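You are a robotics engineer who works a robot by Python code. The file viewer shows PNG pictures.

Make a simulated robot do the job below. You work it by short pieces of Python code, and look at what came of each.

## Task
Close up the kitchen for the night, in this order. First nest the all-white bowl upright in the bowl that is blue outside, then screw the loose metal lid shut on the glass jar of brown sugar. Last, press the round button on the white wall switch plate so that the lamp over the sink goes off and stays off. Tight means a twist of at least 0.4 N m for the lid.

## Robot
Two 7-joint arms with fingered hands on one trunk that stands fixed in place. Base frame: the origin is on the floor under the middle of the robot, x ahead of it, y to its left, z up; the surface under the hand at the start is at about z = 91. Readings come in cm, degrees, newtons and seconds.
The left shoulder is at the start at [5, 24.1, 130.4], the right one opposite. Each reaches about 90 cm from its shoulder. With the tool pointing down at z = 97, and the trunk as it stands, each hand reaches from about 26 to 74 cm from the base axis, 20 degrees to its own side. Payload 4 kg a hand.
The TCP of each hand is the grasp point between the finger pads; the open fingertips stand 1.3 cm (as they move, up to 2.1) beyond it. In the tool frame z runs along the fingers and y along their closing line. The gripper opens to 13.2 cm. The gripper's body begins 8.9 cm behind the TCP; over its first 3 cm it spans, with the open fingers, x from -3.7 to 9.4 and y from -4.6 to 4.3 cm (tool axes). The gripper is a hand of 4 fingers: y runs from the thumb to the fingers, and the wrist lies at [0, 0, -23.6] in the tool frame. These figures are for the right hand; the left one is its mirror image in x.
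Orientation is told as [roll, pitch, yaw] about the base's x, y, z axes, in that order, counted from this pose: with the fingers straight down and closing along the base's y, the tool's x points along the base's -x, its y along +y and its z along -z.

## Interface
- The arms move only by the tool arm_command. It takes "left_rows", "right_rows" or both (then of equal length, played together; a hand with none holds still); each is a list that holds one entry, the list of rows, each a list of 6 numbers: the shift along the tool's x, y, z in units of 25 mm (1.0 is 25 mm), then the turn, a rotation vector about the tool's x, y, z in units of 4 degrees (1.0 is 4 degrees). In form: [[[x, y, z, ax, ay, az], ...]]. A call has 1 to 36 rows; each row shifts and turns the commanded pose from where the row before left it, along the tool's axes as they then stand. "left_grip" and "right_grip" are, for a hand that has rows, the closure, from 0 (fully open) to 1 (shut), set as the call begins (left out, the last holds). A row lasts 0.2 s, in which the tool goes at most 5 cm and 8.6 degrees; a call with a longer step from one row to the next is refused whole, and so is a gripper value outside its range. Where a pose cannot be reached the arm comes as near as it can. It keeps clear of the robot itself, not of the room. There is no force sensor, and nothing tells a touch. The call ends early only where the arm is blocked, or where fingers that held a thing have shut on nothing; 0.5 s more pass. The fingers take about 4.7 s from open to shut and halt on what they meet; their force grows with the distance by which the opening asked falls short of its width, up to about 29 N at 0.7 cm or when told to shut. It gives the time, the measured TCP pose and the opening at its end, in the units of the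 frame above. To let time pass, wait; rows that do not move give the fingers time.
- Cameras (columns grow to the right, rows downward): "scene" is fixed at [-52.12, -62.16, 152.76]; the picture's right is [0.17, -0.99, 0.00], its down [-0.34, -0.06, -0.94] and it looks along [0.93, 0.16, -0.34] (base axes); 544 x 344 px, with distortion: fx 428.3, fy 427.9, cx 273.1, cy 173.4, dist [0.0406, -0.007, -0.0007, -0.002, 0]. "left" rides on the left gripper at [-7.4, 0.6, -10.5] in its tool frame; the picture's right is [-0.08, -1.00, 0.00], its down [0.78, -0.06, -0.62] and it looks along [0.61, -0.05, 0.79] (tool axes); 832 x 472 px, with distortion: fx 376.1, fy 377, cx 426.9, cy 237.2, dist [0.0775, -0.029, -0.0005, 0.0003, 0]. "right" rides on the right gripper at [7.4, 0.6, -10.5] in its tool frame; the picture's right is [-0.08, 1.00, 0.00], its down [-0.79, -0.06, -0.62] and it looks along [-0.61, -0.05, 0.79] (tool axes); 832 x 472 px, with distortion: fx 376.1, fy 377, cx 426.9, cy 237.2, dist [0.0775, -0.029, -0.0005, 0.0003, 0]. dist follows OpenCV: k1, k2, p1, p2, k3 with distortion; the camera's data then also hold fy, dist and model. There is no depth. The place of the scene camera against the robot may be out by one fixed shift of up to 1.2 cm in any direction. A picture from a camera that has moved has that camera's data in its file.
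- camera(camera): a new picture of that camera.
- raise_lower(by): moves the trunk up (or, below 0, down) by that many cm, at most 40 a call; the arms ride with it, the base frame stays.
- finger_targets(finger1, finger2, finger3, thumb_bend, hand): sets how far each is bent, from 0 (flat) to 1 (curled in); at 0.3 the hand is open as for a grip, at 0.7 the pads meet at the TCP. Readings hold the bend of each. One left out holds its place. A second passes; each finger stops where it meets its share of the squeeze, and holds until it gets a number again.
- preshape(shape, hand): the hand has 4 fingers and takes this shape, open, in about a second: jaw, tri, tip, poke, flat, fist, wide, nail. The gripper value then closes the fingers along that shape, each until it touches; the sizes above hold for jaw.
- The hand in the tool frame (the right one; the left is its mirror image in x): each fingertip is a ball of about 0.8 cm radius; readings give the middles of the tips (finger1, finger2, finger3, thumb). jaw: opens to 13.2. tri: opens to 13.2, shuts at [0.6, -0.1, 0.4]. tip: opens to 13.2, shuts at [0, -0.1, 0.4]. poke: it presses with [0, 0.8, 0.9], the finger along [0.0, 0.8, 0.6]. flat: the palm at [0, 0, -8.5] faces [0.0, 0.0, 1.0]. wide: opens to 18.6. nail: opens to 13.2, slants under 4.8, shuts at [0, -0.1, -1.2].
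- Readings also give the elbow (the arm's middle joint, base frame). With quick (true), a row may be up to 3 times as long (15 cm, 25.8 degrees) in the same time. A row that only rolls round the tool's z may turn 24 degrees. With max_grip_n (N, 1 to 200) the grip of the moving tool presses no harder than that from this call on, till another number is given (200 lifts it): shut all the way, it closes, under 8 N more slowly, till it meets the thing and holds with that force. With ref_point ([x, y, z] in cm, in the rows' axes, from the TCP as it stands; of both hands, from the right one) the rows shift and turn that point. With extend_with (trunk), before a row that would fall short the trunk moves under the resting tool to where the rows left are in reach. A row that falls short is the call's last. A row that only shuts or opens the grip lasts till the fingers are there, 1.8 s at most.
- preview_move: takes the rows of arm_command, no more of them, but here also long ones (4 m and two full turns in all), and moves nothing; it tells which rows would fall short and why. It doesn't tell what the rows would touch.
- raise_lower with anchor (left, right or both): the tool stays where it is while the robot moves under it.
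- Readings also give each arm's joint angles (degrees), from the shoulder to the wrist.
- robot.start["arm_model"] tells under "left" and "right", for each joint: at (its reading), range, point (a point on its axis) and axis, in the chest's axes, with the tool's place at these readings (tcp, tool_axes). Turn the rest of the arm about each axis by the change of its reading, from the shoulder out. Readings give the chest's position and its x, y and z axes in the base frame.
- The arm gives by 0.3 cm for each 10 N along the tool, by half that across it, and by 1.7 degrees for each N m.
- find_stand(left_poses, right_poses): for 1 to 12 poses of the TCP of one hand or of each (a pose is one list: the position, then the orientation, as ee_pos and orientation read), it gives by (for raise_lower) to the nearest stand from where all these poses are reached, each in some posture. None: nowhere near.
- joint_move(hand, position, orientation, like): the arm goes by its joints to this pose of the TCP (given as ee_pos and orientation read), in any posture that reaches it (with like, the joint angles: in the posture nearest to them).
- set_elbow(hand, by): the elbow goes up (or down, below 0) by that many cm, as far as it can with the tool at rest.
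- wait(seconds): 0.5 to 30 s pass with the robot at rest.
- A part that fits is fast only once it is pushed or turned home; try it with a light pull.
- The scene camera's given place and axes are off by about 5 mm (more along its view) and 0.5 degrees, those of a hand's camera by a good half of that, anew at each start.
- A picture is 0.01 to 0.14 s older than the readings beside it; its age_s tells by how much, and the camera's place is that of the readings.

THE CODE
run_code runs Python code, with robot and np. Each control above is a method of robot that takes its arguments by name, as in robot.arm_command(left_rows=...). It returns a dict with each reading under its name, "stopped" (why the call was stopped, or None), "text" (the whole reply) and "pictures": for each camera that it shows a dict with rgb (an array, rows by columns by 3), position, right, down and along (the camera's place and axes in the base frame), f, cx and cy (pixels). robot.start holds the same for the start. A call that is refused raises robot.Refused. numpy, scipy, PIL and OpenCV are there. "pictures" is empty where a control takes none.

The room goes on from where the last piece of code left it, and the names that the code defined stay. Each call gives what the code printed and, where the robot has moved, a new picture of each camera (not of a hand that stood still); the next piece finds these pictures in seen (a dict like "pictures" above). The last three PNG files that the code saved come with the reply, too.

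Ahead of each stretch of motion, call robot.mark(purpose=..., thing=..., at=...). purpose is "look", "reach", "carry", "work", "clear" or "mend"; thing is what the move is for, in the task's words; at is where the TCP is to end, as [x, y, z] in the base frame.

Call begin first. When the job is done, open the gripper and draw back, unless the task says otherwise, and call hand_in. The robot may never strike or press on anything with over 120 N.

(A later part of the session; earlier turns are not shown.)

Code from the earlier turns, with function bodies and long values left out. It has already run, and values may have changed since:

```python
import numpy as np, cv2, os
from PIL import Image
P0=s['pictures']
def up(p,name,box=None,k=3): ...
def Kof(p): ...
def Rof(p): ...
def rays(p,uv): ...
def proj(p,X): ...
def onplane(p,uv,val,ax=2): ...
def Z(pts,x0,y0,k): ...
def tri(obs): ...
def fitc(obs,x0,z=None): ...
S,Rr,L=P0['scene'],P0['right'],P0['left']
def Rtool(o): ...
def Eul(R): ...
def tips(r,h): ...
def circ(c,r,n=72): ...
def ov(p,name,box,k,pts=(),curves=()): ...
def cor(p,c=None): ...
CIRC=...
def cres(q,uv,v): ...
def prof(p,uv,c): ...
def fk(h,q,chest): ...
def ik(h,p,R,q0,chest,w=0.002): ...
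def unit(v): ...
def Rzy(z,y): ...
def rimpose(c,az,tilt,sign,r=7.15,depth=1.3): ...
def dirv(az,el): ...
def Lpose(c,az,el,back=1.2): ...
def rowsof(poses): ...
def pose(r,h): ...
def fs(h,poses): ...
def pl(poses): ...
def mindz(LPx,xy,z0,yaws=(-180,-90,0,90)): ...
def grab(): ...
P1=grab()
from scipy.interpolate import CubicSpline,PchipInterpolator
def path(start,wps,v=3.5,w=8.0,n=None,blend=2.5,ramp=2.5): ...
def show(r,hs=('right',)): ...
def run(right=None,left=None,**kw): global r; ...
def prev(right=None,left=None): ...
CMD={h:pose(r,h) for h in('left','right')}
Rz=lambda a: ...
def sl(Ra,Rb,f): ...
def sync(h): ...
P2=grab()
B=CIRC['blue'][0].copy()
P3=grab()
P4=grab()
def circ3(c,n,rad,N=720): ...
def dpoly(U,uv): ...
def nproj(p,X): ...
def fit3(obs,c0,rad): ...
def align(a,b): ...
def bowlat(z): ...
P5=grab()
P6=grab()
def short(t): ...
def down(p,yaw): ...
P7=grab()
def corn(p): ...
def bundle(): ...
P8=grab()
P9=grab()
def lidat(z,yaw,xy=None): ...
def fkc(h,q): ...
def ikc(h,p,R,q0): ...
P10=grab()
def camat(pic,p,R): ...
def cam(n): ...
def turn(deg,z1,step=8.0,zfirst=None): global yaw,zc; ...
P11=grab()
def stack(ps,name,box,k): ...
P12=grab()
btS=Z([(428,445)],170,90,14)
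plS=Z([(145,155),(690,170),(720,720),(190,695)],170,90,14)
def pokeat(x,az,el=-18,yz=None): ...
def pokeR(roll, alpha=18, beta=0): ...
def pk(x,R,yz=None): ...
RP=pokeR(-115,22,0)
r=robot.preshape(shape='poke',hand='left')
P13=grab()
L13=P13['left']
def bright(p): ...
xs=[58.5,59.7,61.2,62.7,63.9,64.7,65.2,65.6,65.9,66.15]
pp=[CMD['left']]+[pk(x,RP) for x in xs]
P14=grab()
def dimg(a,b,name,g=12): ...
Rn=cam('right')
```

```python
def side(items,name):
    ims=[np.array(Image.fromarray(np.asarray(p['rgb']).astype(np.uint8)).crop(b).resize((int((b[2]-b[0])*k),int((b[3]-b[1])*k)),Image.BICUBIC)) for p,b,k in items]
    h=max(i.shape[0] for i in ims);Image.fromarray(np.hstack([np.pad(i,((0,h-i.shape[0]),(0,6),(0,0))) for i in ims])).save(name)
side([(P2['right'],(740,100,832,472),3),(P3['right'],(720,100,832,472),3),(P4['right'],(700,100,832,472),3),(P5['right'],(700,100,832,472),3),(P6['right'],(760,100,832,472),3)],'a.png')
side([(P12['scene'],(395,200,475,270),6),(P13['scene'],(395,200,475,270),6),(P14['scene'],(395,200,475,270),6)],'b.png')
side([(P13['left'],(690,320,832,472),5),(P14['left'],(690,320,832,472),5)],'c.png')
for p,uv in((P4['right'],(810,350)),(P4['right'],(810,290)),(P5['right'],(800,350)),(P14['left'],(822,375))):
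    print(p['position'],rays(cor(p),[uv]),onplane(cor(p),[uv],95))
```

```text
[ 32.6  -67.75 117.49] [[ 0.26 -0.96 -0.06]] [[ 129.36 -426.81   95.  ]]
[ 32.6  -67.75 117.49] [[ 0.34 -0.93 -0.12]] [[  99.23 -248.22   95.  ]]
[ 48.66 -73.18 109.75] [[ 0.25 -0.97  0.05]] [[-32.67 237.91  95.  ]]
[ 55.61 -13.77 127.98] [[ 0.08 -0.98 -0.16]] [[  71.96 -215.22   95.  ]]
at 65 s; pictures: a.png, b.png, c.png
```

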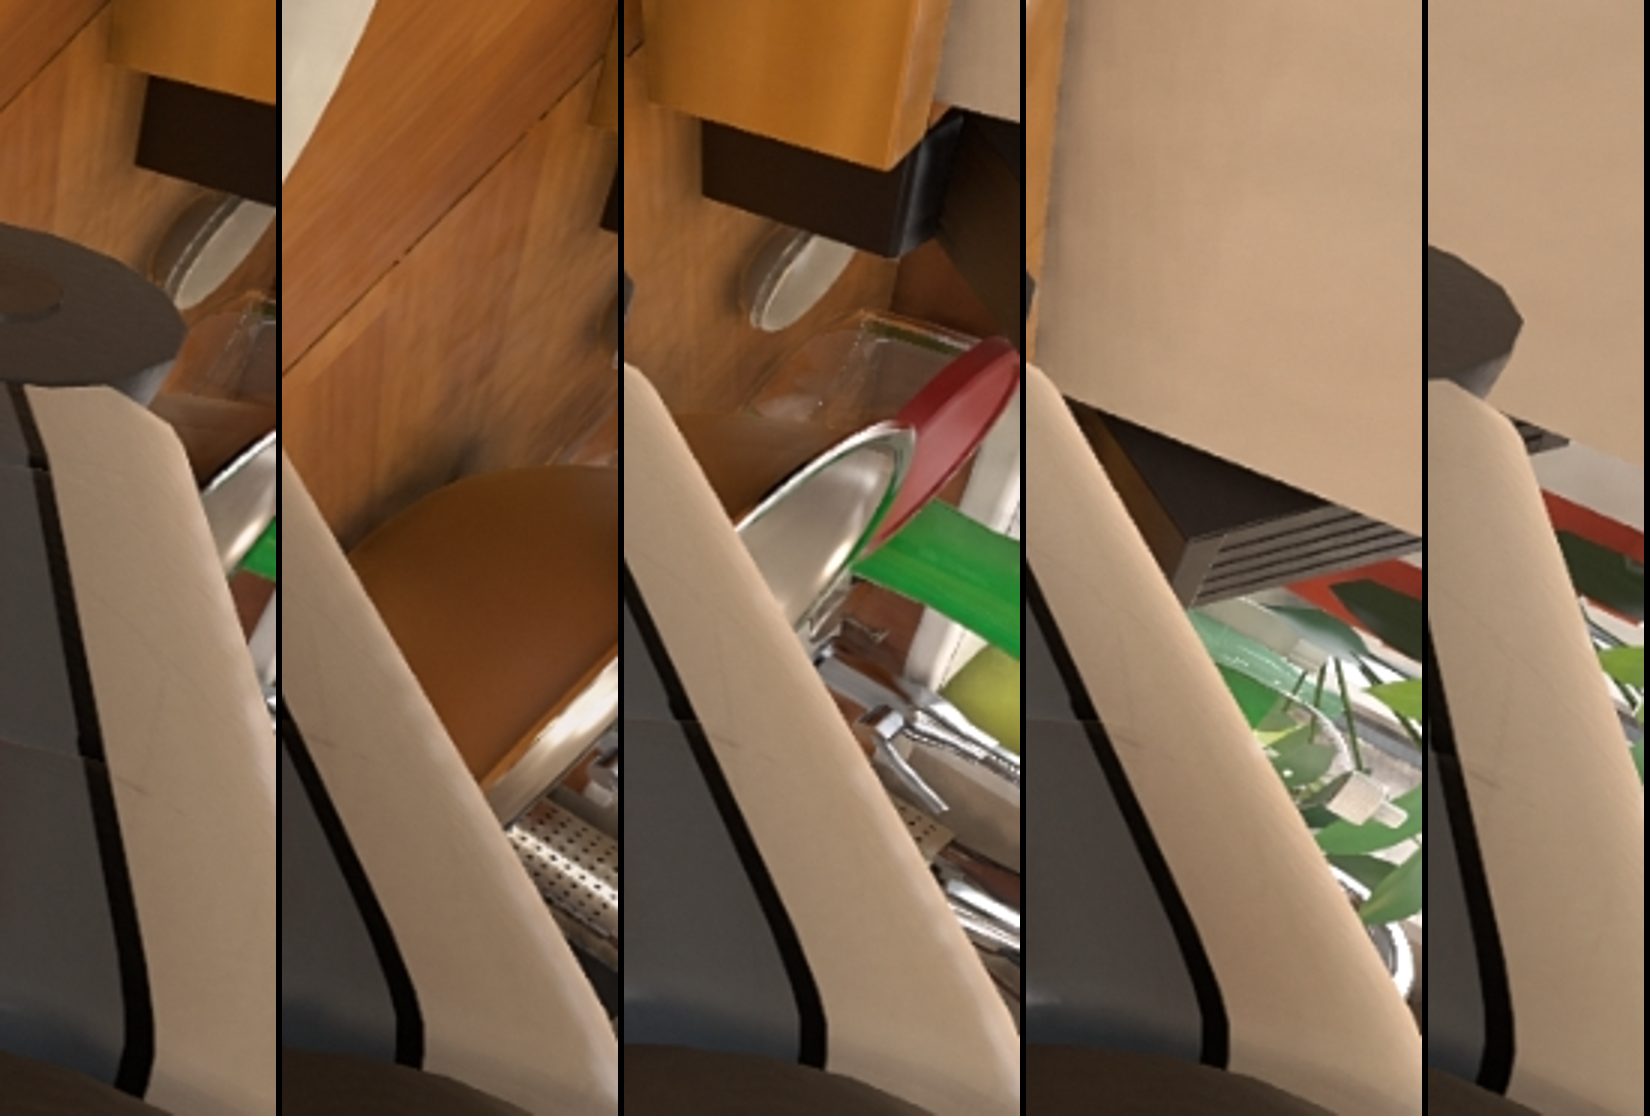

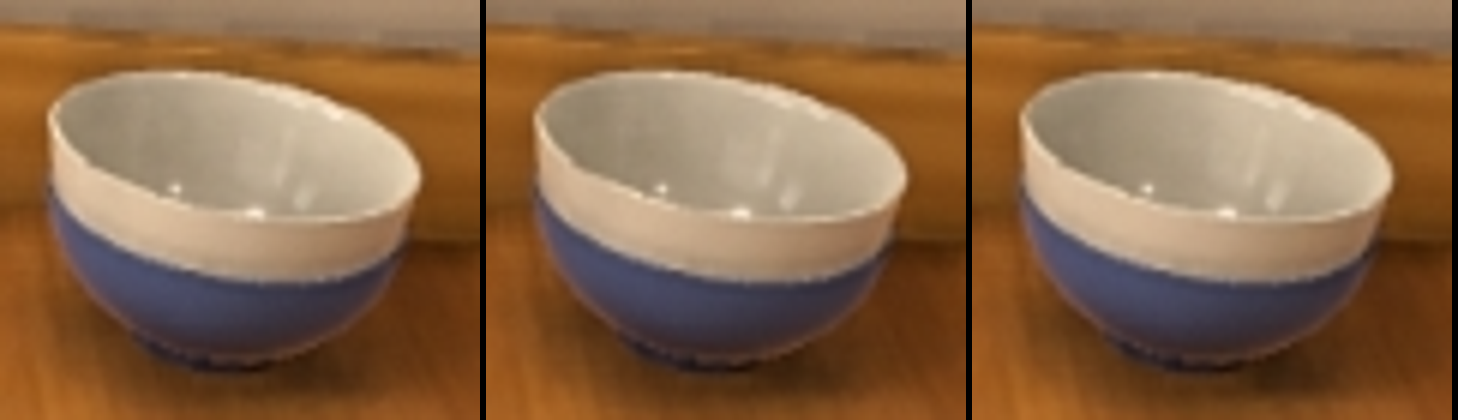

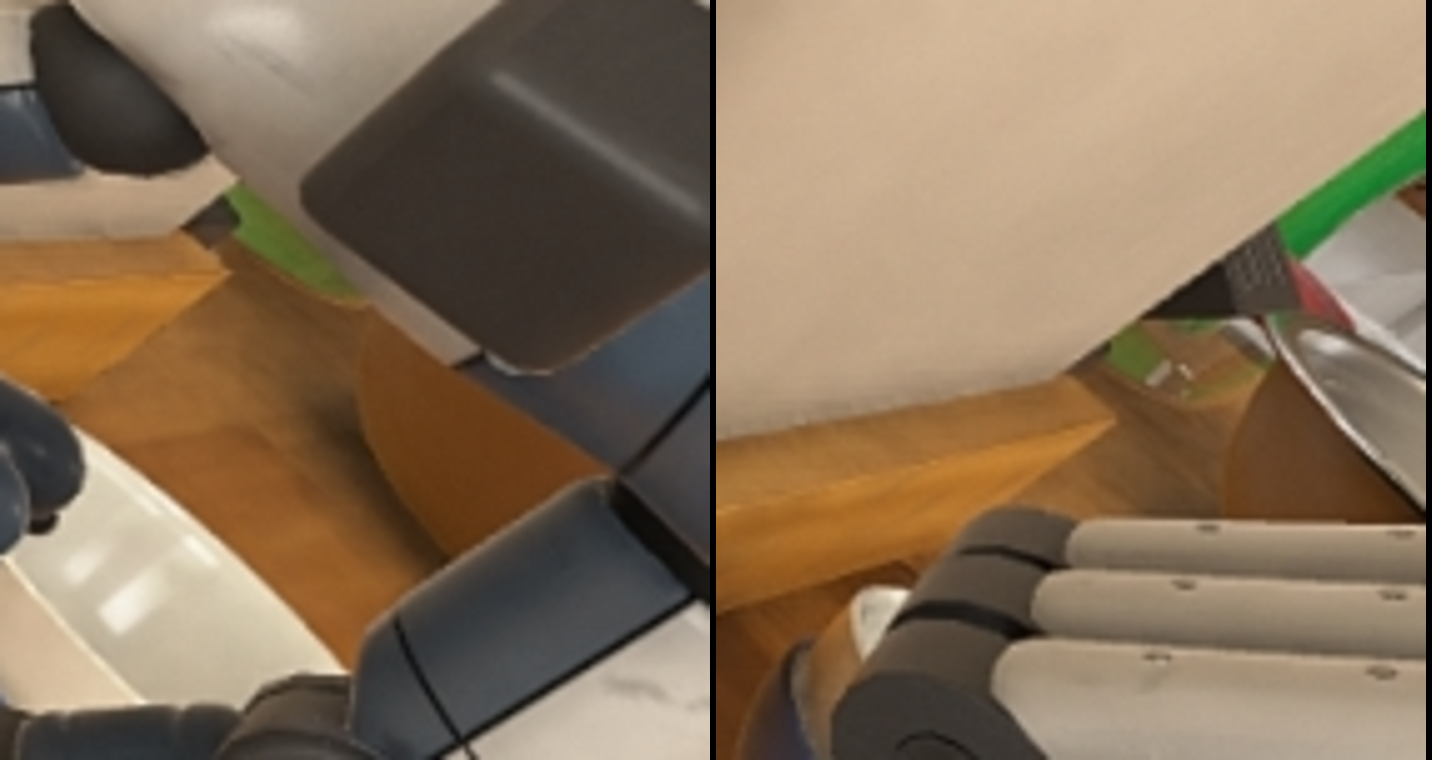

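```python
xs=[65.5,64.4,62.8,61.0,59.2,57.7,56.6,56.0]
pp=[CMD['left']]+[pk(x,RP) for x in xs]
t=prev(left=pp);print(t)
if t.startswith('every'):
    robot.mark(purpose='clear',thing='round button on the white wall switch plate',at=[float(x) for x in pp[-1][0]])
    run(left=pp);Sn=cam('scene');print(bright(Sn));dimg(P13['scene'],Sn,'b.png')
```

```text
every row is in reach
left fingertips at the last pose, as now bent (base frame): [[53.0, -17.8, 124.2], [53.0, -18.7, 122.1], [53.0, -19.7, 120.0], [55.9, -20.8, 123.1]]
t 67.4 stopped None chest [10.89, 0.02, 110.49]
left [ 55.67 -20.78 122.89] [-111.7, -65.1, 89.5] err [ 0.    0.02 -0.13] [ 0.1   0.13 -0.23] 
  w 0.0 [0.8, 0.8, 0.81, 0.34] [[-2.21, 1.16, -3.29], [0.07, 1.23, -3.32], [2.34, 1.1, -3.25], [-0.01, -0.02, 0.35]] 
  q [98.5, -13.1, 112.0, 108.9, -13.3, 94.7, -3.6] elbow [45.29, 13.77, 105.75]
(array([207.39, 174.5 , 142.45]), array([176.5 , 107.6 ,  43.09]), array([237.43, 207.13, 172.14]))
at 67 s; pictures: scene, left, b.png
```

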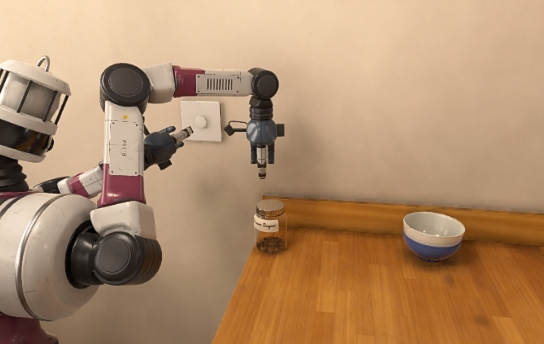

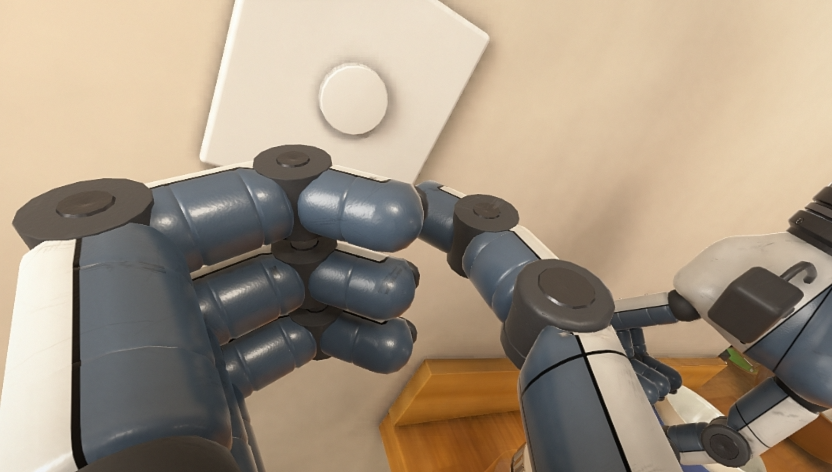

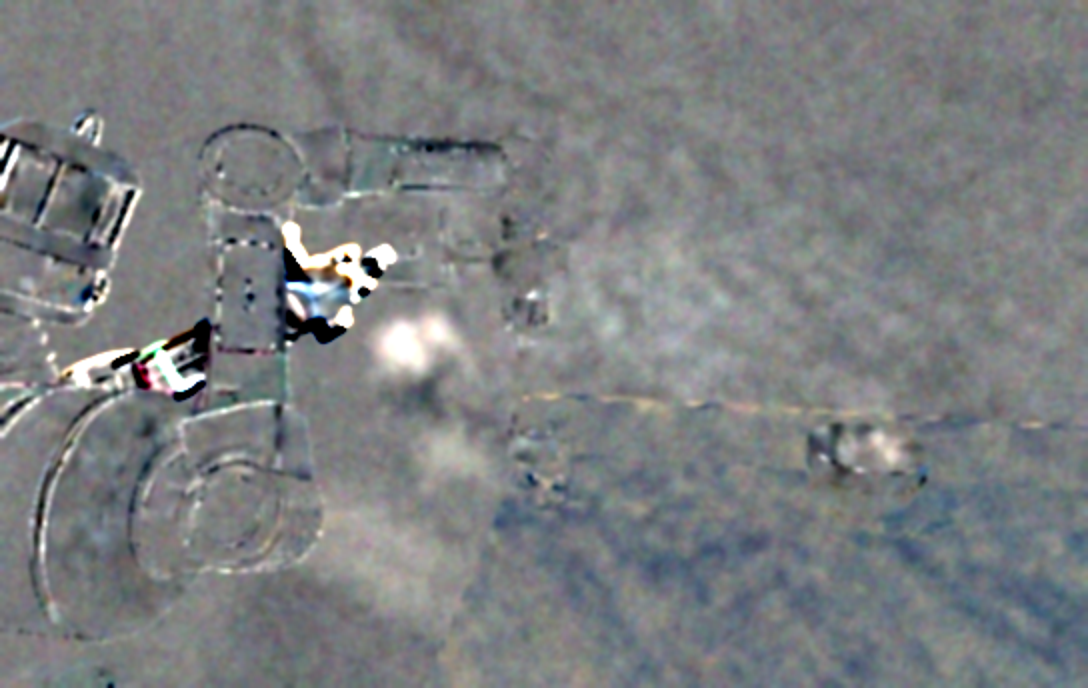

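```python
Rv=Rzy(dirv(-78,-44),dirv(12,0));V=(np.array([46.5,-65,117.5]),Rv)
pp=path(CMD['right'],[V],v=2.6,w=7,ramp=3);t=prev(pp);print(t)
if t.startswith('every'):
    robot.mark(purpose='look',thing='lamp over the sink',at=[float(x) for x in V[0]])
    r=robot.preshape(shape='jaw',hand='right');sync('right')
    run(path(CMD['right'],[V],v=2.6,w=7,ramp=3))
    Rn=cam('right');Image.fromarray(np.asarray(Rn['rgb']).astype(np.uint8)[::-1,::-1]).resize((1664,944),Image.BICUBIC).save('a.png')
```

```text
every row is in reach
right fingertips at the last pose, as now bent (base frame): [[46.7, -60.9, 118.1], [47.1, -62.5, 119.8], [47.4, -64.1, 121.4], [46.6, -65.3, 117.2]]
sync right [ 51.93 -42.16 113.18] [  0.03   0.04 -80.16] was [ 52.03 -42.13 113.15] [  0.    0.  -80.2]
t 71.6 stopped None chest [10.97, -0.1, 110.38]
right [ 46.47 -64.99 117.45] [-0.1, -46.1, -77.9] err [-0.03  0.01 -0.05] [-0.11  0.05  0.03] 
  w 13.19 [0.3, 0.3, 0.3, 0.3] [[2.34, 7.38, 0.42], [0.04, 7.39, 0.47], [-2.26, 7.39, 0.5], [0.04, -7.6, 0.34]] 
  q [154.5, -16.5, -80.4, 103.8, -131.0, 39.4, 84.7] elbow [36.51, -17.4, 134.25]
at 72 s; pictures: scene, right, a.png
```

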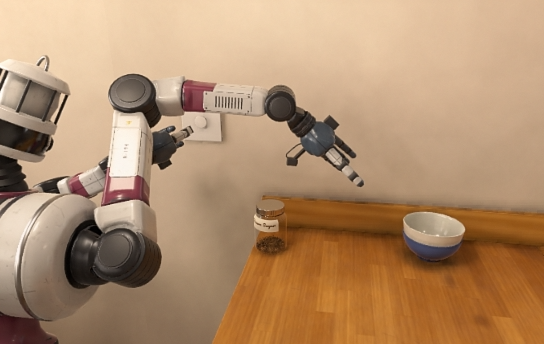

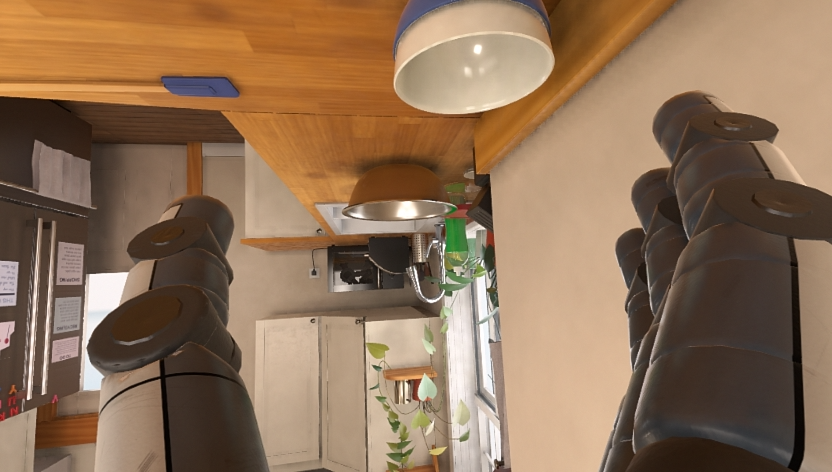

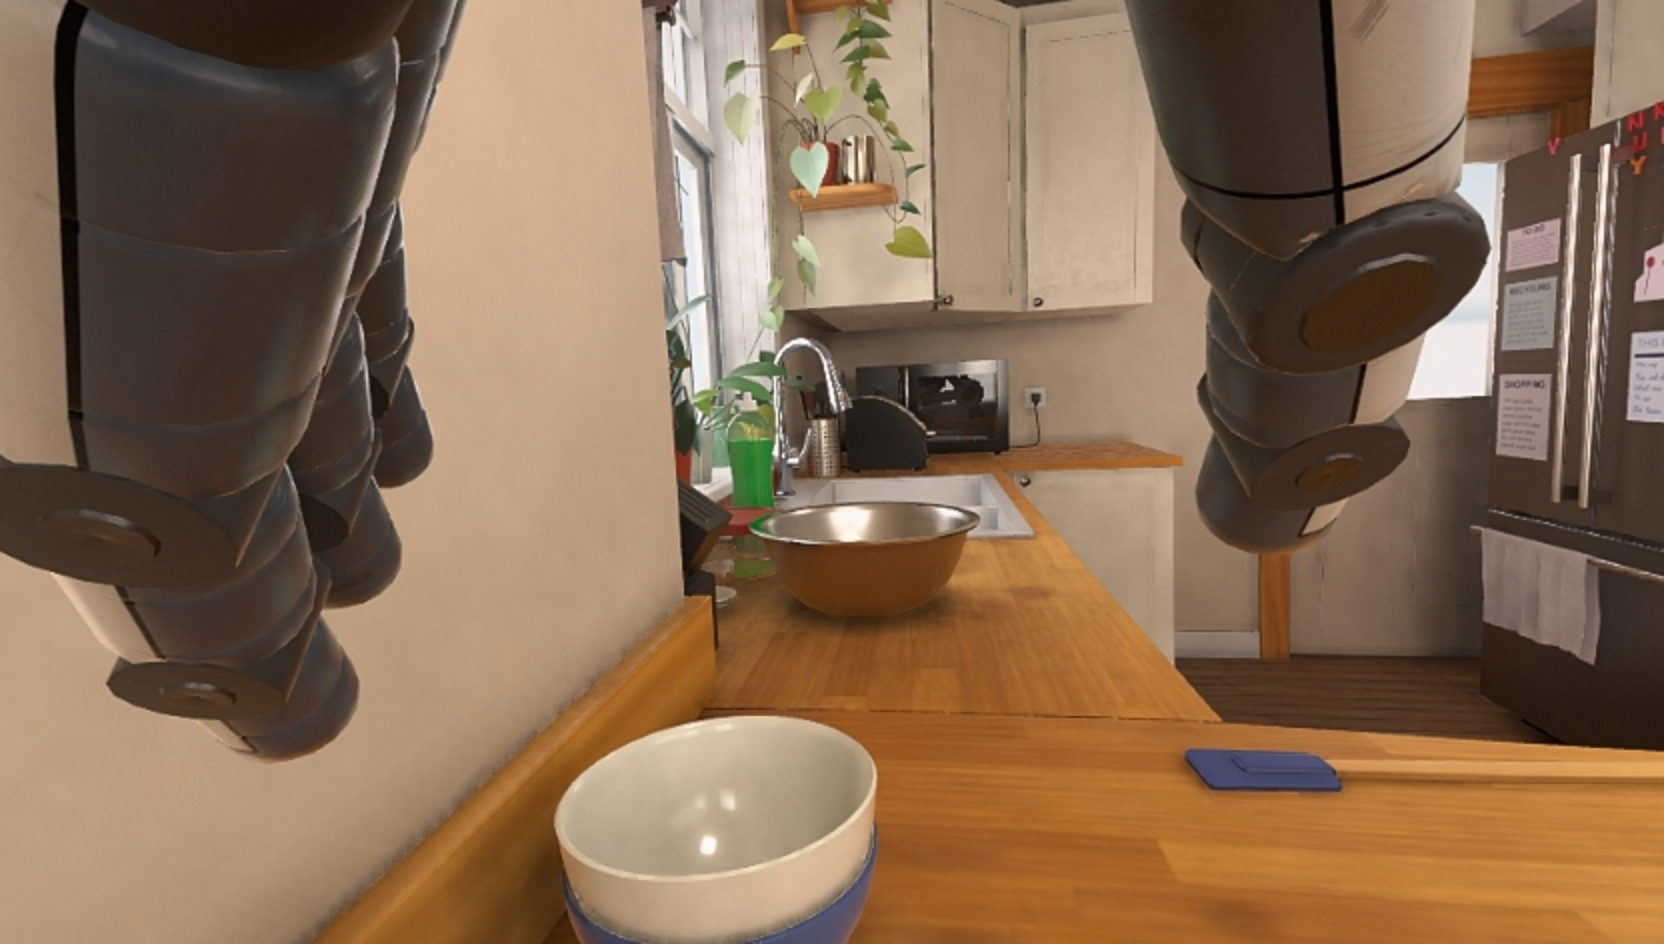

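```python
P15=grab()
wr=CMD['right'][0]-23.6*CMD['right'][1][:,2]
Rv=Rzy(dirv(-78,-22),dirv(12,0));V=(wr+23.6*Rv[:,2],Rv)
pp=path(CMD['right'],[V],v=2.6,w=7,ramp=2);t=prev(pp);print(t)
if t.startswith('every'):
    robot.mark(purpose='look',thing='lamp over the sink',at=[float(x) for x in V[0]])
    run(pp)
    Rn=cam('right');Image.fromarray(np.asarray(Rn['rgb']).astype(np.uint8)[::-1,::-1]).resize((1664,944),Image.BICUBIC).save('a.png')
```

```text
every row is in reach
right fingertips at the last pose, as now bent (base frame): [[54.7, -67.9, 122.7], [54.9, -68.7, 124.8], [55.1, -69.6, 127.0], [40.2, -71.8, 124.9]]
t 73.1 stopped None chest [10.99, -0.1, 110.37]
right [ 47.56 -69.97 125.01] [0.0, -67.9, -78.0] err [ 0.04 -0.17 -0.04] [0.1  0.02 0.  ] 
  w 13.19 [0.3, 0.3, 0.3, 0.3] [[2.34, 7.38, 0.42], [0.04, 7.39, 0.47], [-2.26, 7.39, 0.5], [0.04, -7.6, 0.34]] 
  q [154.2, -16.3, -81.0, 103.5, -123.6, 18.4, 78.2] elbow [36.32, -17.24, 134.09]
at 73 s; pictures: scene, right, a.png
```

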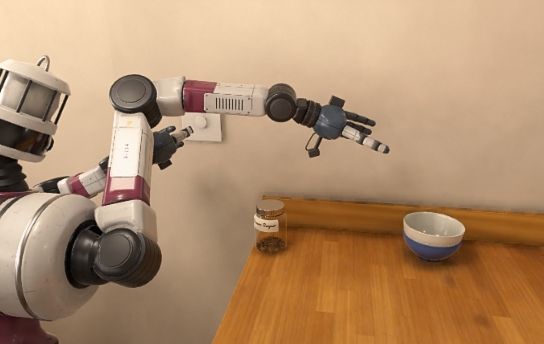

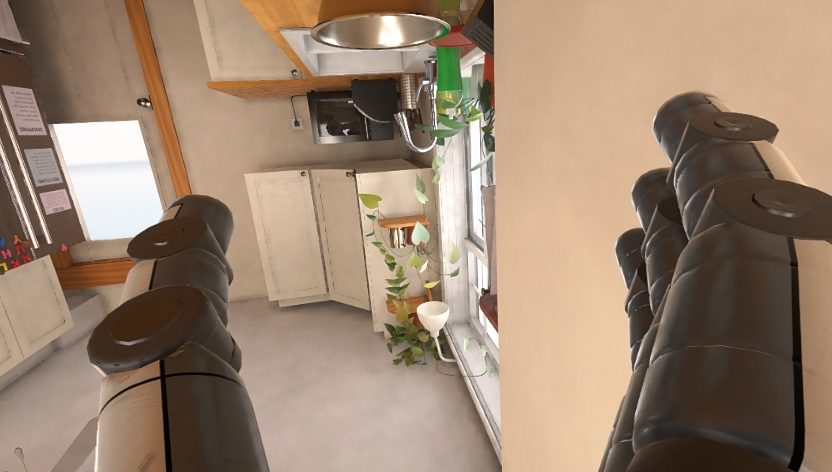

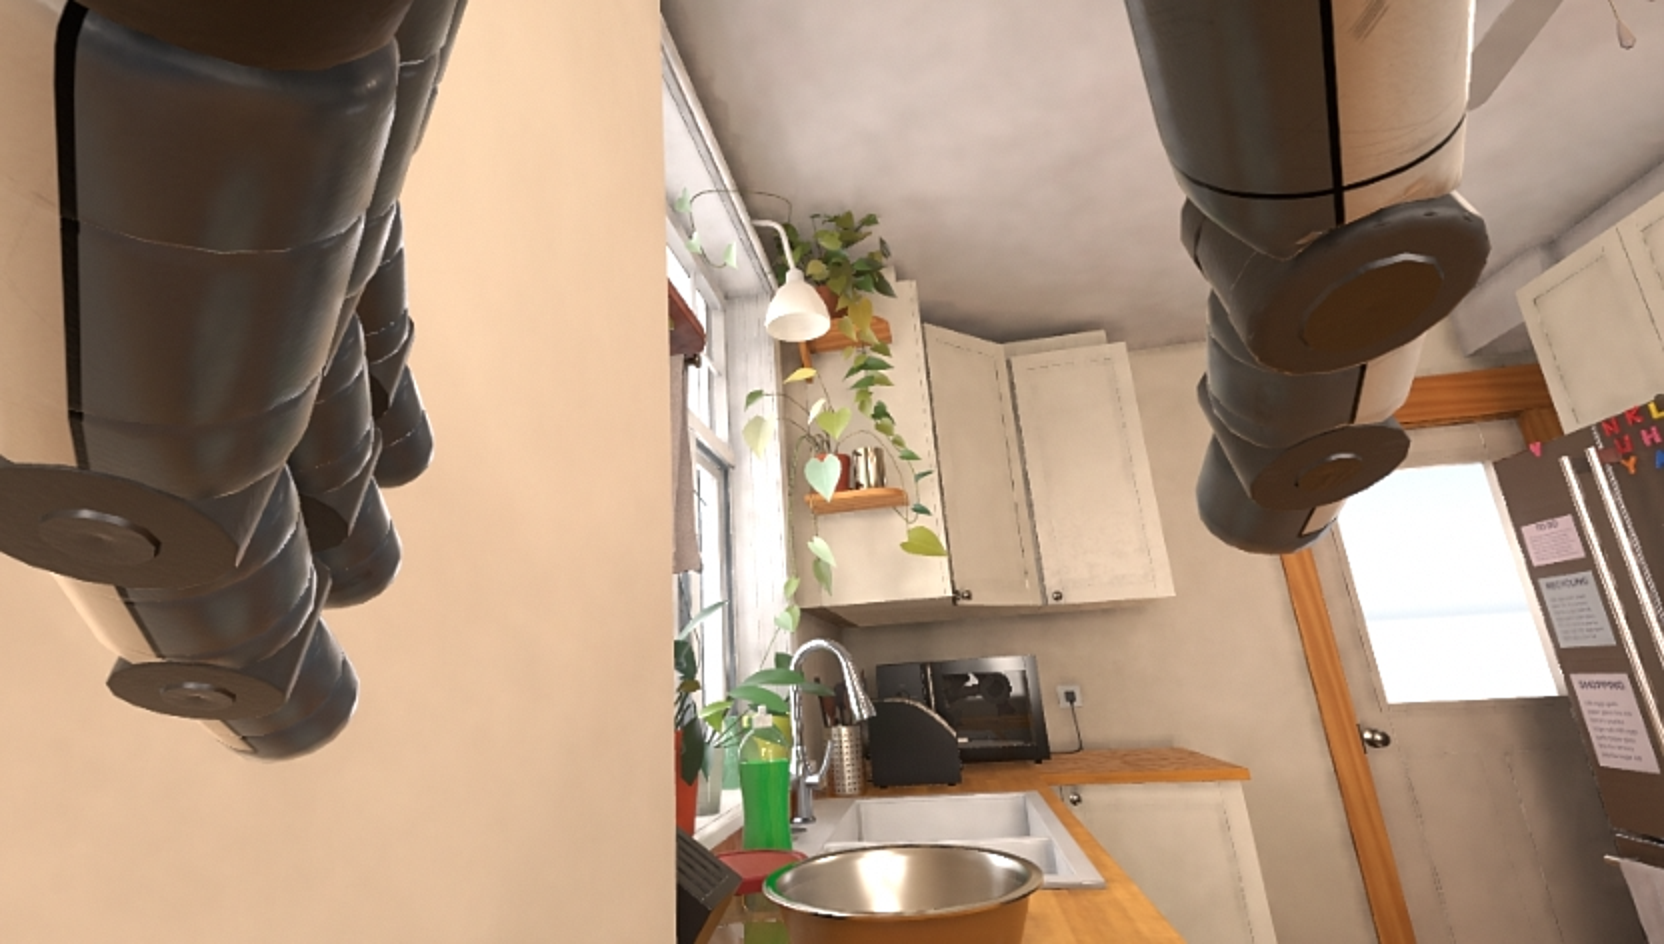

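```python
P16=grab();A=np.asarray(P16['right']['rgb']).astype(np.uint8)
Image.fromarray(A[255:375,385:495][::-1,::-1]).resize((990,1080),Image.BICUBIC).save('a.png')
print(A[300:332:2,420:448:3,0]);print(A[308,432],A[322,432])
def rect(p,d,fov=26,N=700):
    p=cor(p);d=unit(d);rr=unit(np.cross(d,[0,0,1]));dn=np.cross(d,rr);g=np.linspace(-1,1,N)*np.tan(np.radians(fov/2))
    X,Y=np.meshgrid(g,g);D=d+X[...,None]*rr+Y[...,None]*dn
    uv=proj(p,p['position']+100*D.reshape(-1,3)).reshape(N,N,2).astype(np.float32)
    return cv2.remap(np.asarray(p['rgb']).astype(np.uint8),uv[...,0],uv[...,1],cv2.INTER_CUBIC)
T=np.array([76,-190,105.])
ims=[rect(p,T-p['position']) for p in(P4['right'],P5['right'],P15['right'],P16['right'])]
Image.fromarray(np.vstack([np.hstack(ims[:2]),np.hstack(ims[2:])])).save('b.png')
```

```text
[[147 132 103 143 132 102  99  90 154 180]
 [149 142 224 255 244 236 224 218 171 181]
 [208 255 247 240 238 234 222 218 222 193]
 [255 253 242 234 232 229 220 217 214 217]
 [254 248 241 229 229 225 216 210 208 211]
 [252 248 240 230 227 223 216 209 204 241]
 [255 250 243 231 227 222 216 207 223 255]
 [224 250 245 233 225 218 219 255 255 255]
 [225 225 239 248 255 255 255 255 255 255]
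 [222 222 234 242 247 251 253 255 254 229]
 [230 220 229 238 240 246 251 253 253 200]
 [138 220 225 234 239 241 243 249 255 185]
 [128 228 220 229 233 237 238 240 168 171]
 [126 127 216 224 228 232 233 238 159 162]
 [115 103 212 216 223 227 229 177 173 156]
 [ 47  45  91 189 214 218 230  66 160 123]]
[229 212 191] [239 219 197]
at 73 s; pictures: a.png, b.png
```

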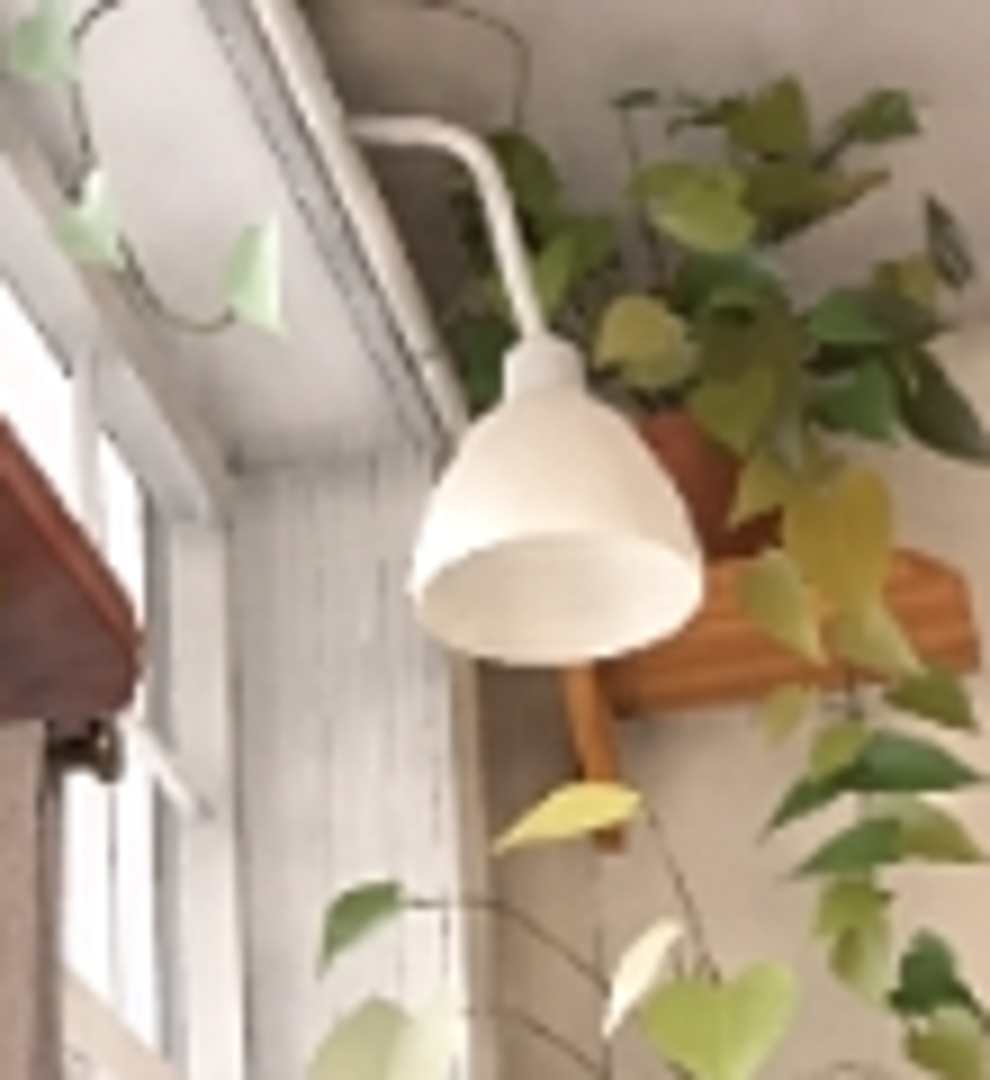

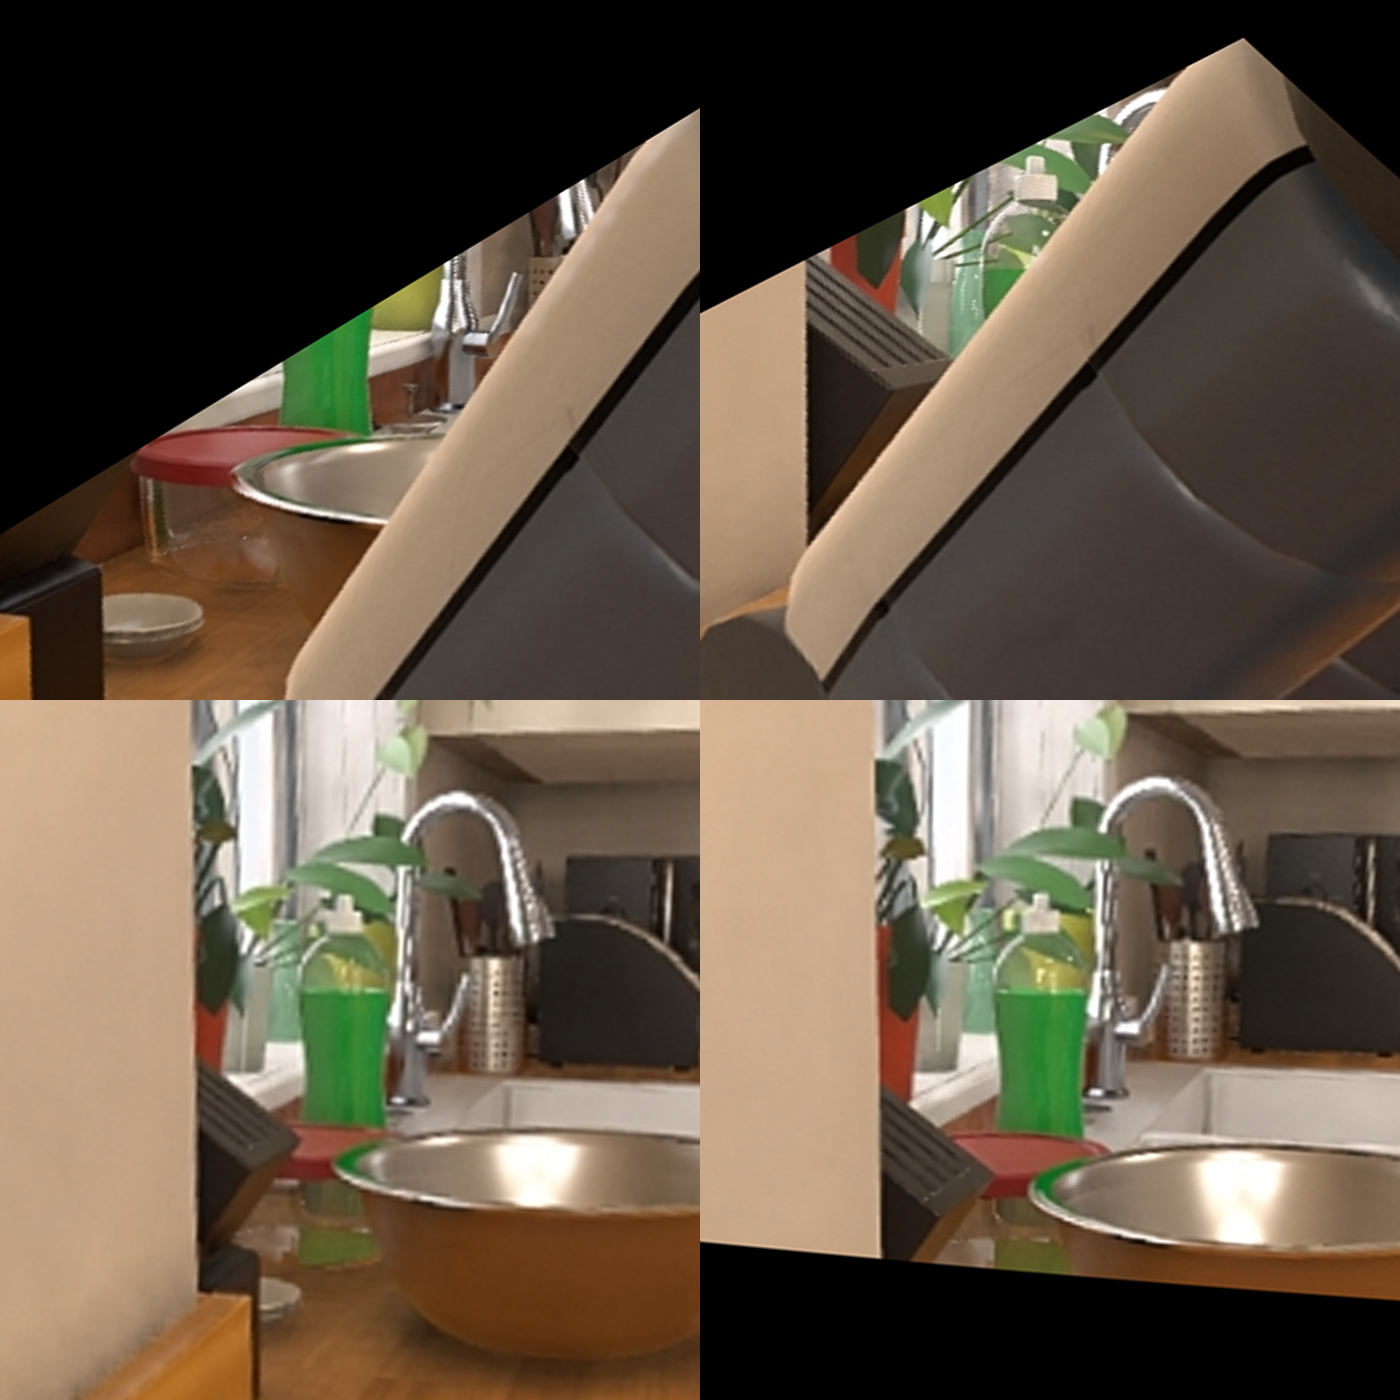

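```python
def top(p,x=(20,80),y=(-160,-90),k=7):
    p=cor(p);xs=np.arange(x[1],x[0],-1/k);ys=np.arange(y[0],y[1],1/k);X,Y=np.meshgrid(xs,ys)
    Pw=np.c_[X.ravel(),Y.ravel(),np.full(X.size,91.)]
    c=(Pw-p['position'])@Rof(p);ok=(c[:,2]>0)&(np.hypot(c[:,0],c[:,1])<1.35*c[:,2])
    uv=proj(p,Pw);uv[~ok]=-10;uv=uv.reshape(*X.shape,2).astype(np.float32)
    return cv2.remap(np.asarray(p['rgb']).astype(np.uint8),uv[...,0],uv[...,1],cv2.INTER_LINEAR)
L17=cam('left')
ims=[top(p) for p in(P2['right'],P3['right'],P4['right'],P6['right'],P15['right'],P13['left'],P14['left'],L17)]
Image.fromarray(np.vstack([np.hstack(ims[:4]),np.hstack(ims[4:])])).save('a.png')
def samp(p,X,rad=1):
    u,v=np.round(proj(cor(p),X)[0]).astype(int);a=np.asarray(p['rgb'],float)
    return a[v-rad:v+rad+1,u-rad:u+rad+1].mean((0,1)).round(0) if 0<u<831 and 0<v<471 else None
for nm,p in(('P2',P2['right']),('P4',P4['right']),('P6',P6['right']),('P15',P15['right']),('L13',P13['left']),('L14',P14['left']),('L17',L17)):
    print(nm,[samp(p,X) for X in([65.7,-100,96],[64,-112,91],[65,-120,91],[66,-128,91],[68,-134,91])])
# scene camera: counter over wall, right part of the picture, all pictures so far
for nm,P in(('7',P7),('8',P8),('9',P9),('10',P10),('11',P11),('12',P12),('13',P13),('14 pressed',P14),('released',{'scene':Sn}),('15',P15),('16',P16)):
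    a=np.asarray(P['scene']['rgb'],float);w=a[10:70,440:540].mean();print(nm,round(w,1),round(a[275:340,470:540].mean()/w,4),round(a[218:228,406:416].mean()/w,4),round(a[220:230,445:458].mean()/w,4))
```

```text
P2 [None, array([114.,  60.,  17.]), array([122.,  69.,  24.]), array([134.,  85.,  42.]), array([126.,  81.,  43.])]
P4 [None, array([219., 198., 170.]), array([122.,  69.,  24.]), array([136.,  85.,  43.]), array([132.,  83.,  43.])]
P6 [array([160.,  98.,  33.]), array([59., 49., 41.]), array([67., 58., 56.]), array([65., 58., 55.]), array([64., 55., 51.])]
P15 [array([156., 100.,  44.]), array([230., 212., 183.]), array([125.,  73.,  30.]), array([134.,  86.,  45.]), array([126.,  82.,  45.])]
L13 [array([125.,  98.,  71.]), array([51., 52., 53.]), array([132.,  83.,  38.]), array([147.,  97.,  48.]), array([173., 110.,  42.])]
L14 [array([169., 106.,  37.]), array([206., 194., 171.]), array([131.,  86.,  46.]), array([146., 104.,  61.]), array([189., 127.,  53.])]
L17 [array([169., 108.,  40.]), array([208., 197., 171.]), array([138.,  87.,  37.]), array([137.,  90.,  47.]), array([169., 106.,  41.])]
7 183.8 0.5677 0.7384 0.9902
8 184.0 0.5665 0.7374 0.9996
9 184.0 0.5663 0.7381 0.9999
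10 183.3 0.5724 0.7445 0.9682
11 183.5 0.57 0.7274 0.9473
12 182.1 0.5777 0.7545 1.0183
13 182.1 0.5742 0.7365 0.9546
14 pressed 181.5 0.5738 0.7315 1.0034
released 181.6 0.57 0.7191 0.9677
15 183.2 0.5617 0.7061 0.9617
16 183.2 0.5605 0.6756 0.9403
at 73 s; pictures: a.png
```

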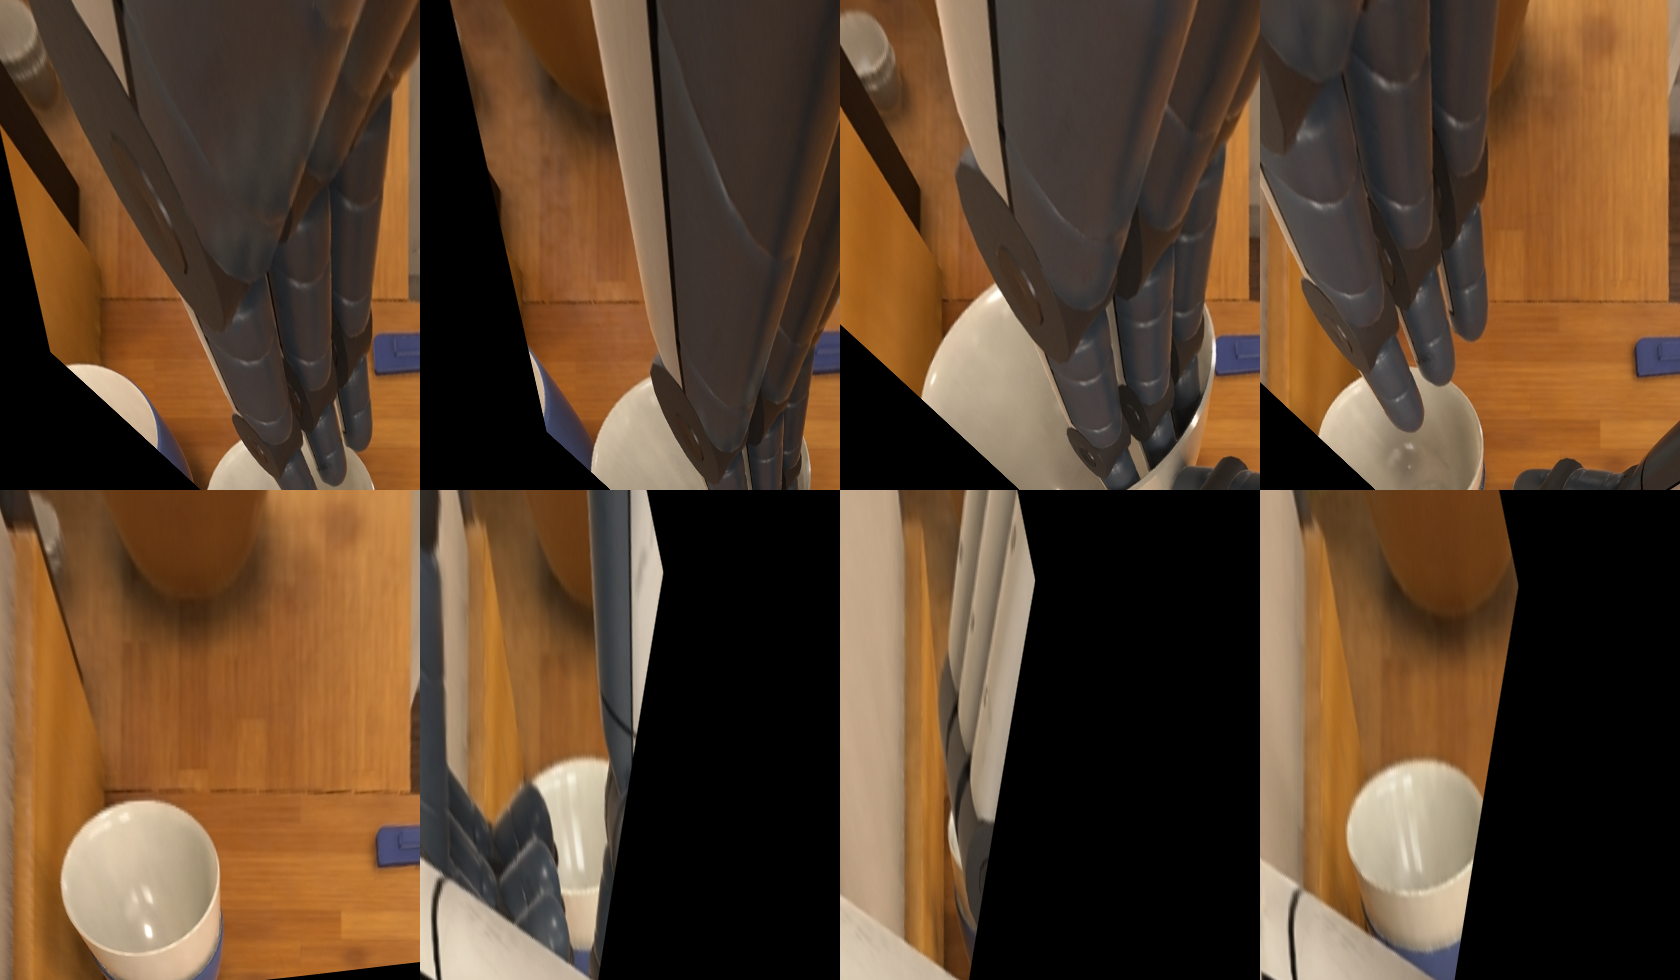

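```python
q=cor(P16['right']);dl=rays(q,[(433,310)])[0]
for y in(-200,-230,-260): print(onplane(q,[(433,310)],y,1))
print('faucet base',onplane(cor(P15['right']),[(439.5,223)],91.5))
LAMP=onplane(q,[(433,310)],-235,1)[0]
zs=np.array([0.55,0.7,1.2,2.0,3,4,5,6,7,8.3]);rs=np.array([1.5,2.6,3.6,4.55,5.3,5.87,6.35,6.7,6.97,7.3])
f=PchipInterpolator(zs,rs)
def glint(p,c,zb,Lp):
    z=np.linspace(.56,8.3,300)[:,None];a=np.linspace(0,2*np.pi,720)[None]
    X=np.stack([c[0]+f(z)*np.cos(a),c[1]+f(z)*np.sin(a),zb+z+0*a],-1);N=np.stack([-np.cos(a)+0*z,-np.sin(a)+0*z,f(z,1)+0*a],-1)
    nn=lambda v:v/np.linalg.norm(v,axis=-1,keepdims=True)
    h=nn(nn(p['position']-X)+nn(Lp-X));sc=(h*nn(N)).sum(-1);return X.reshape(-1,3)[sc.argmax()]
W=CIRC['white'][0];outs=[]
for p,c,zb,box in((P0['right'],W,91,(115,0,275,160)),(P1['right'],W,91,(0,0,200,200)),(P2['right'],W,91,(390,0,650,260)),(P6['right'],B,92.3,(370,0,600,230)),(S,W,91,(370,240,455,325)),(P16['scene'],B,92.3,(395,195,475,275))):
    ov(cor(p),'t.png',box,520/(box[2]-box[0]),[glint(cor(p),c,zb,LAMP)]);outs.append(np.array(Image.open('t.png').resize((520,520))))
os.remove('t.png')
Image.fromarray(np.vstack([np.hstack(outs[:3]),np.hstack(outs[3:])])).save('a.png')
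Av=np.mean([np.asarray(cam('right')['rgb'],float) for i in range(4)],0)
C=np.clip((Av[270:375,395:480][::-1,::-1]-140)/115,0,1)**1.5*255
Image.fromarray(C.astype(np.uint8)).resize((850,1050),Image.BICUBIC).save('b.png')
```

```text
[[  67.74 -200.    194.75]]
[[  72.45 -230.    210.03]]
[[  77.16 -260.    225.31]]
faucet base [[  81.59 -247.06   91.5 ]]
at 73 s; pictures: a.png, b.png
```

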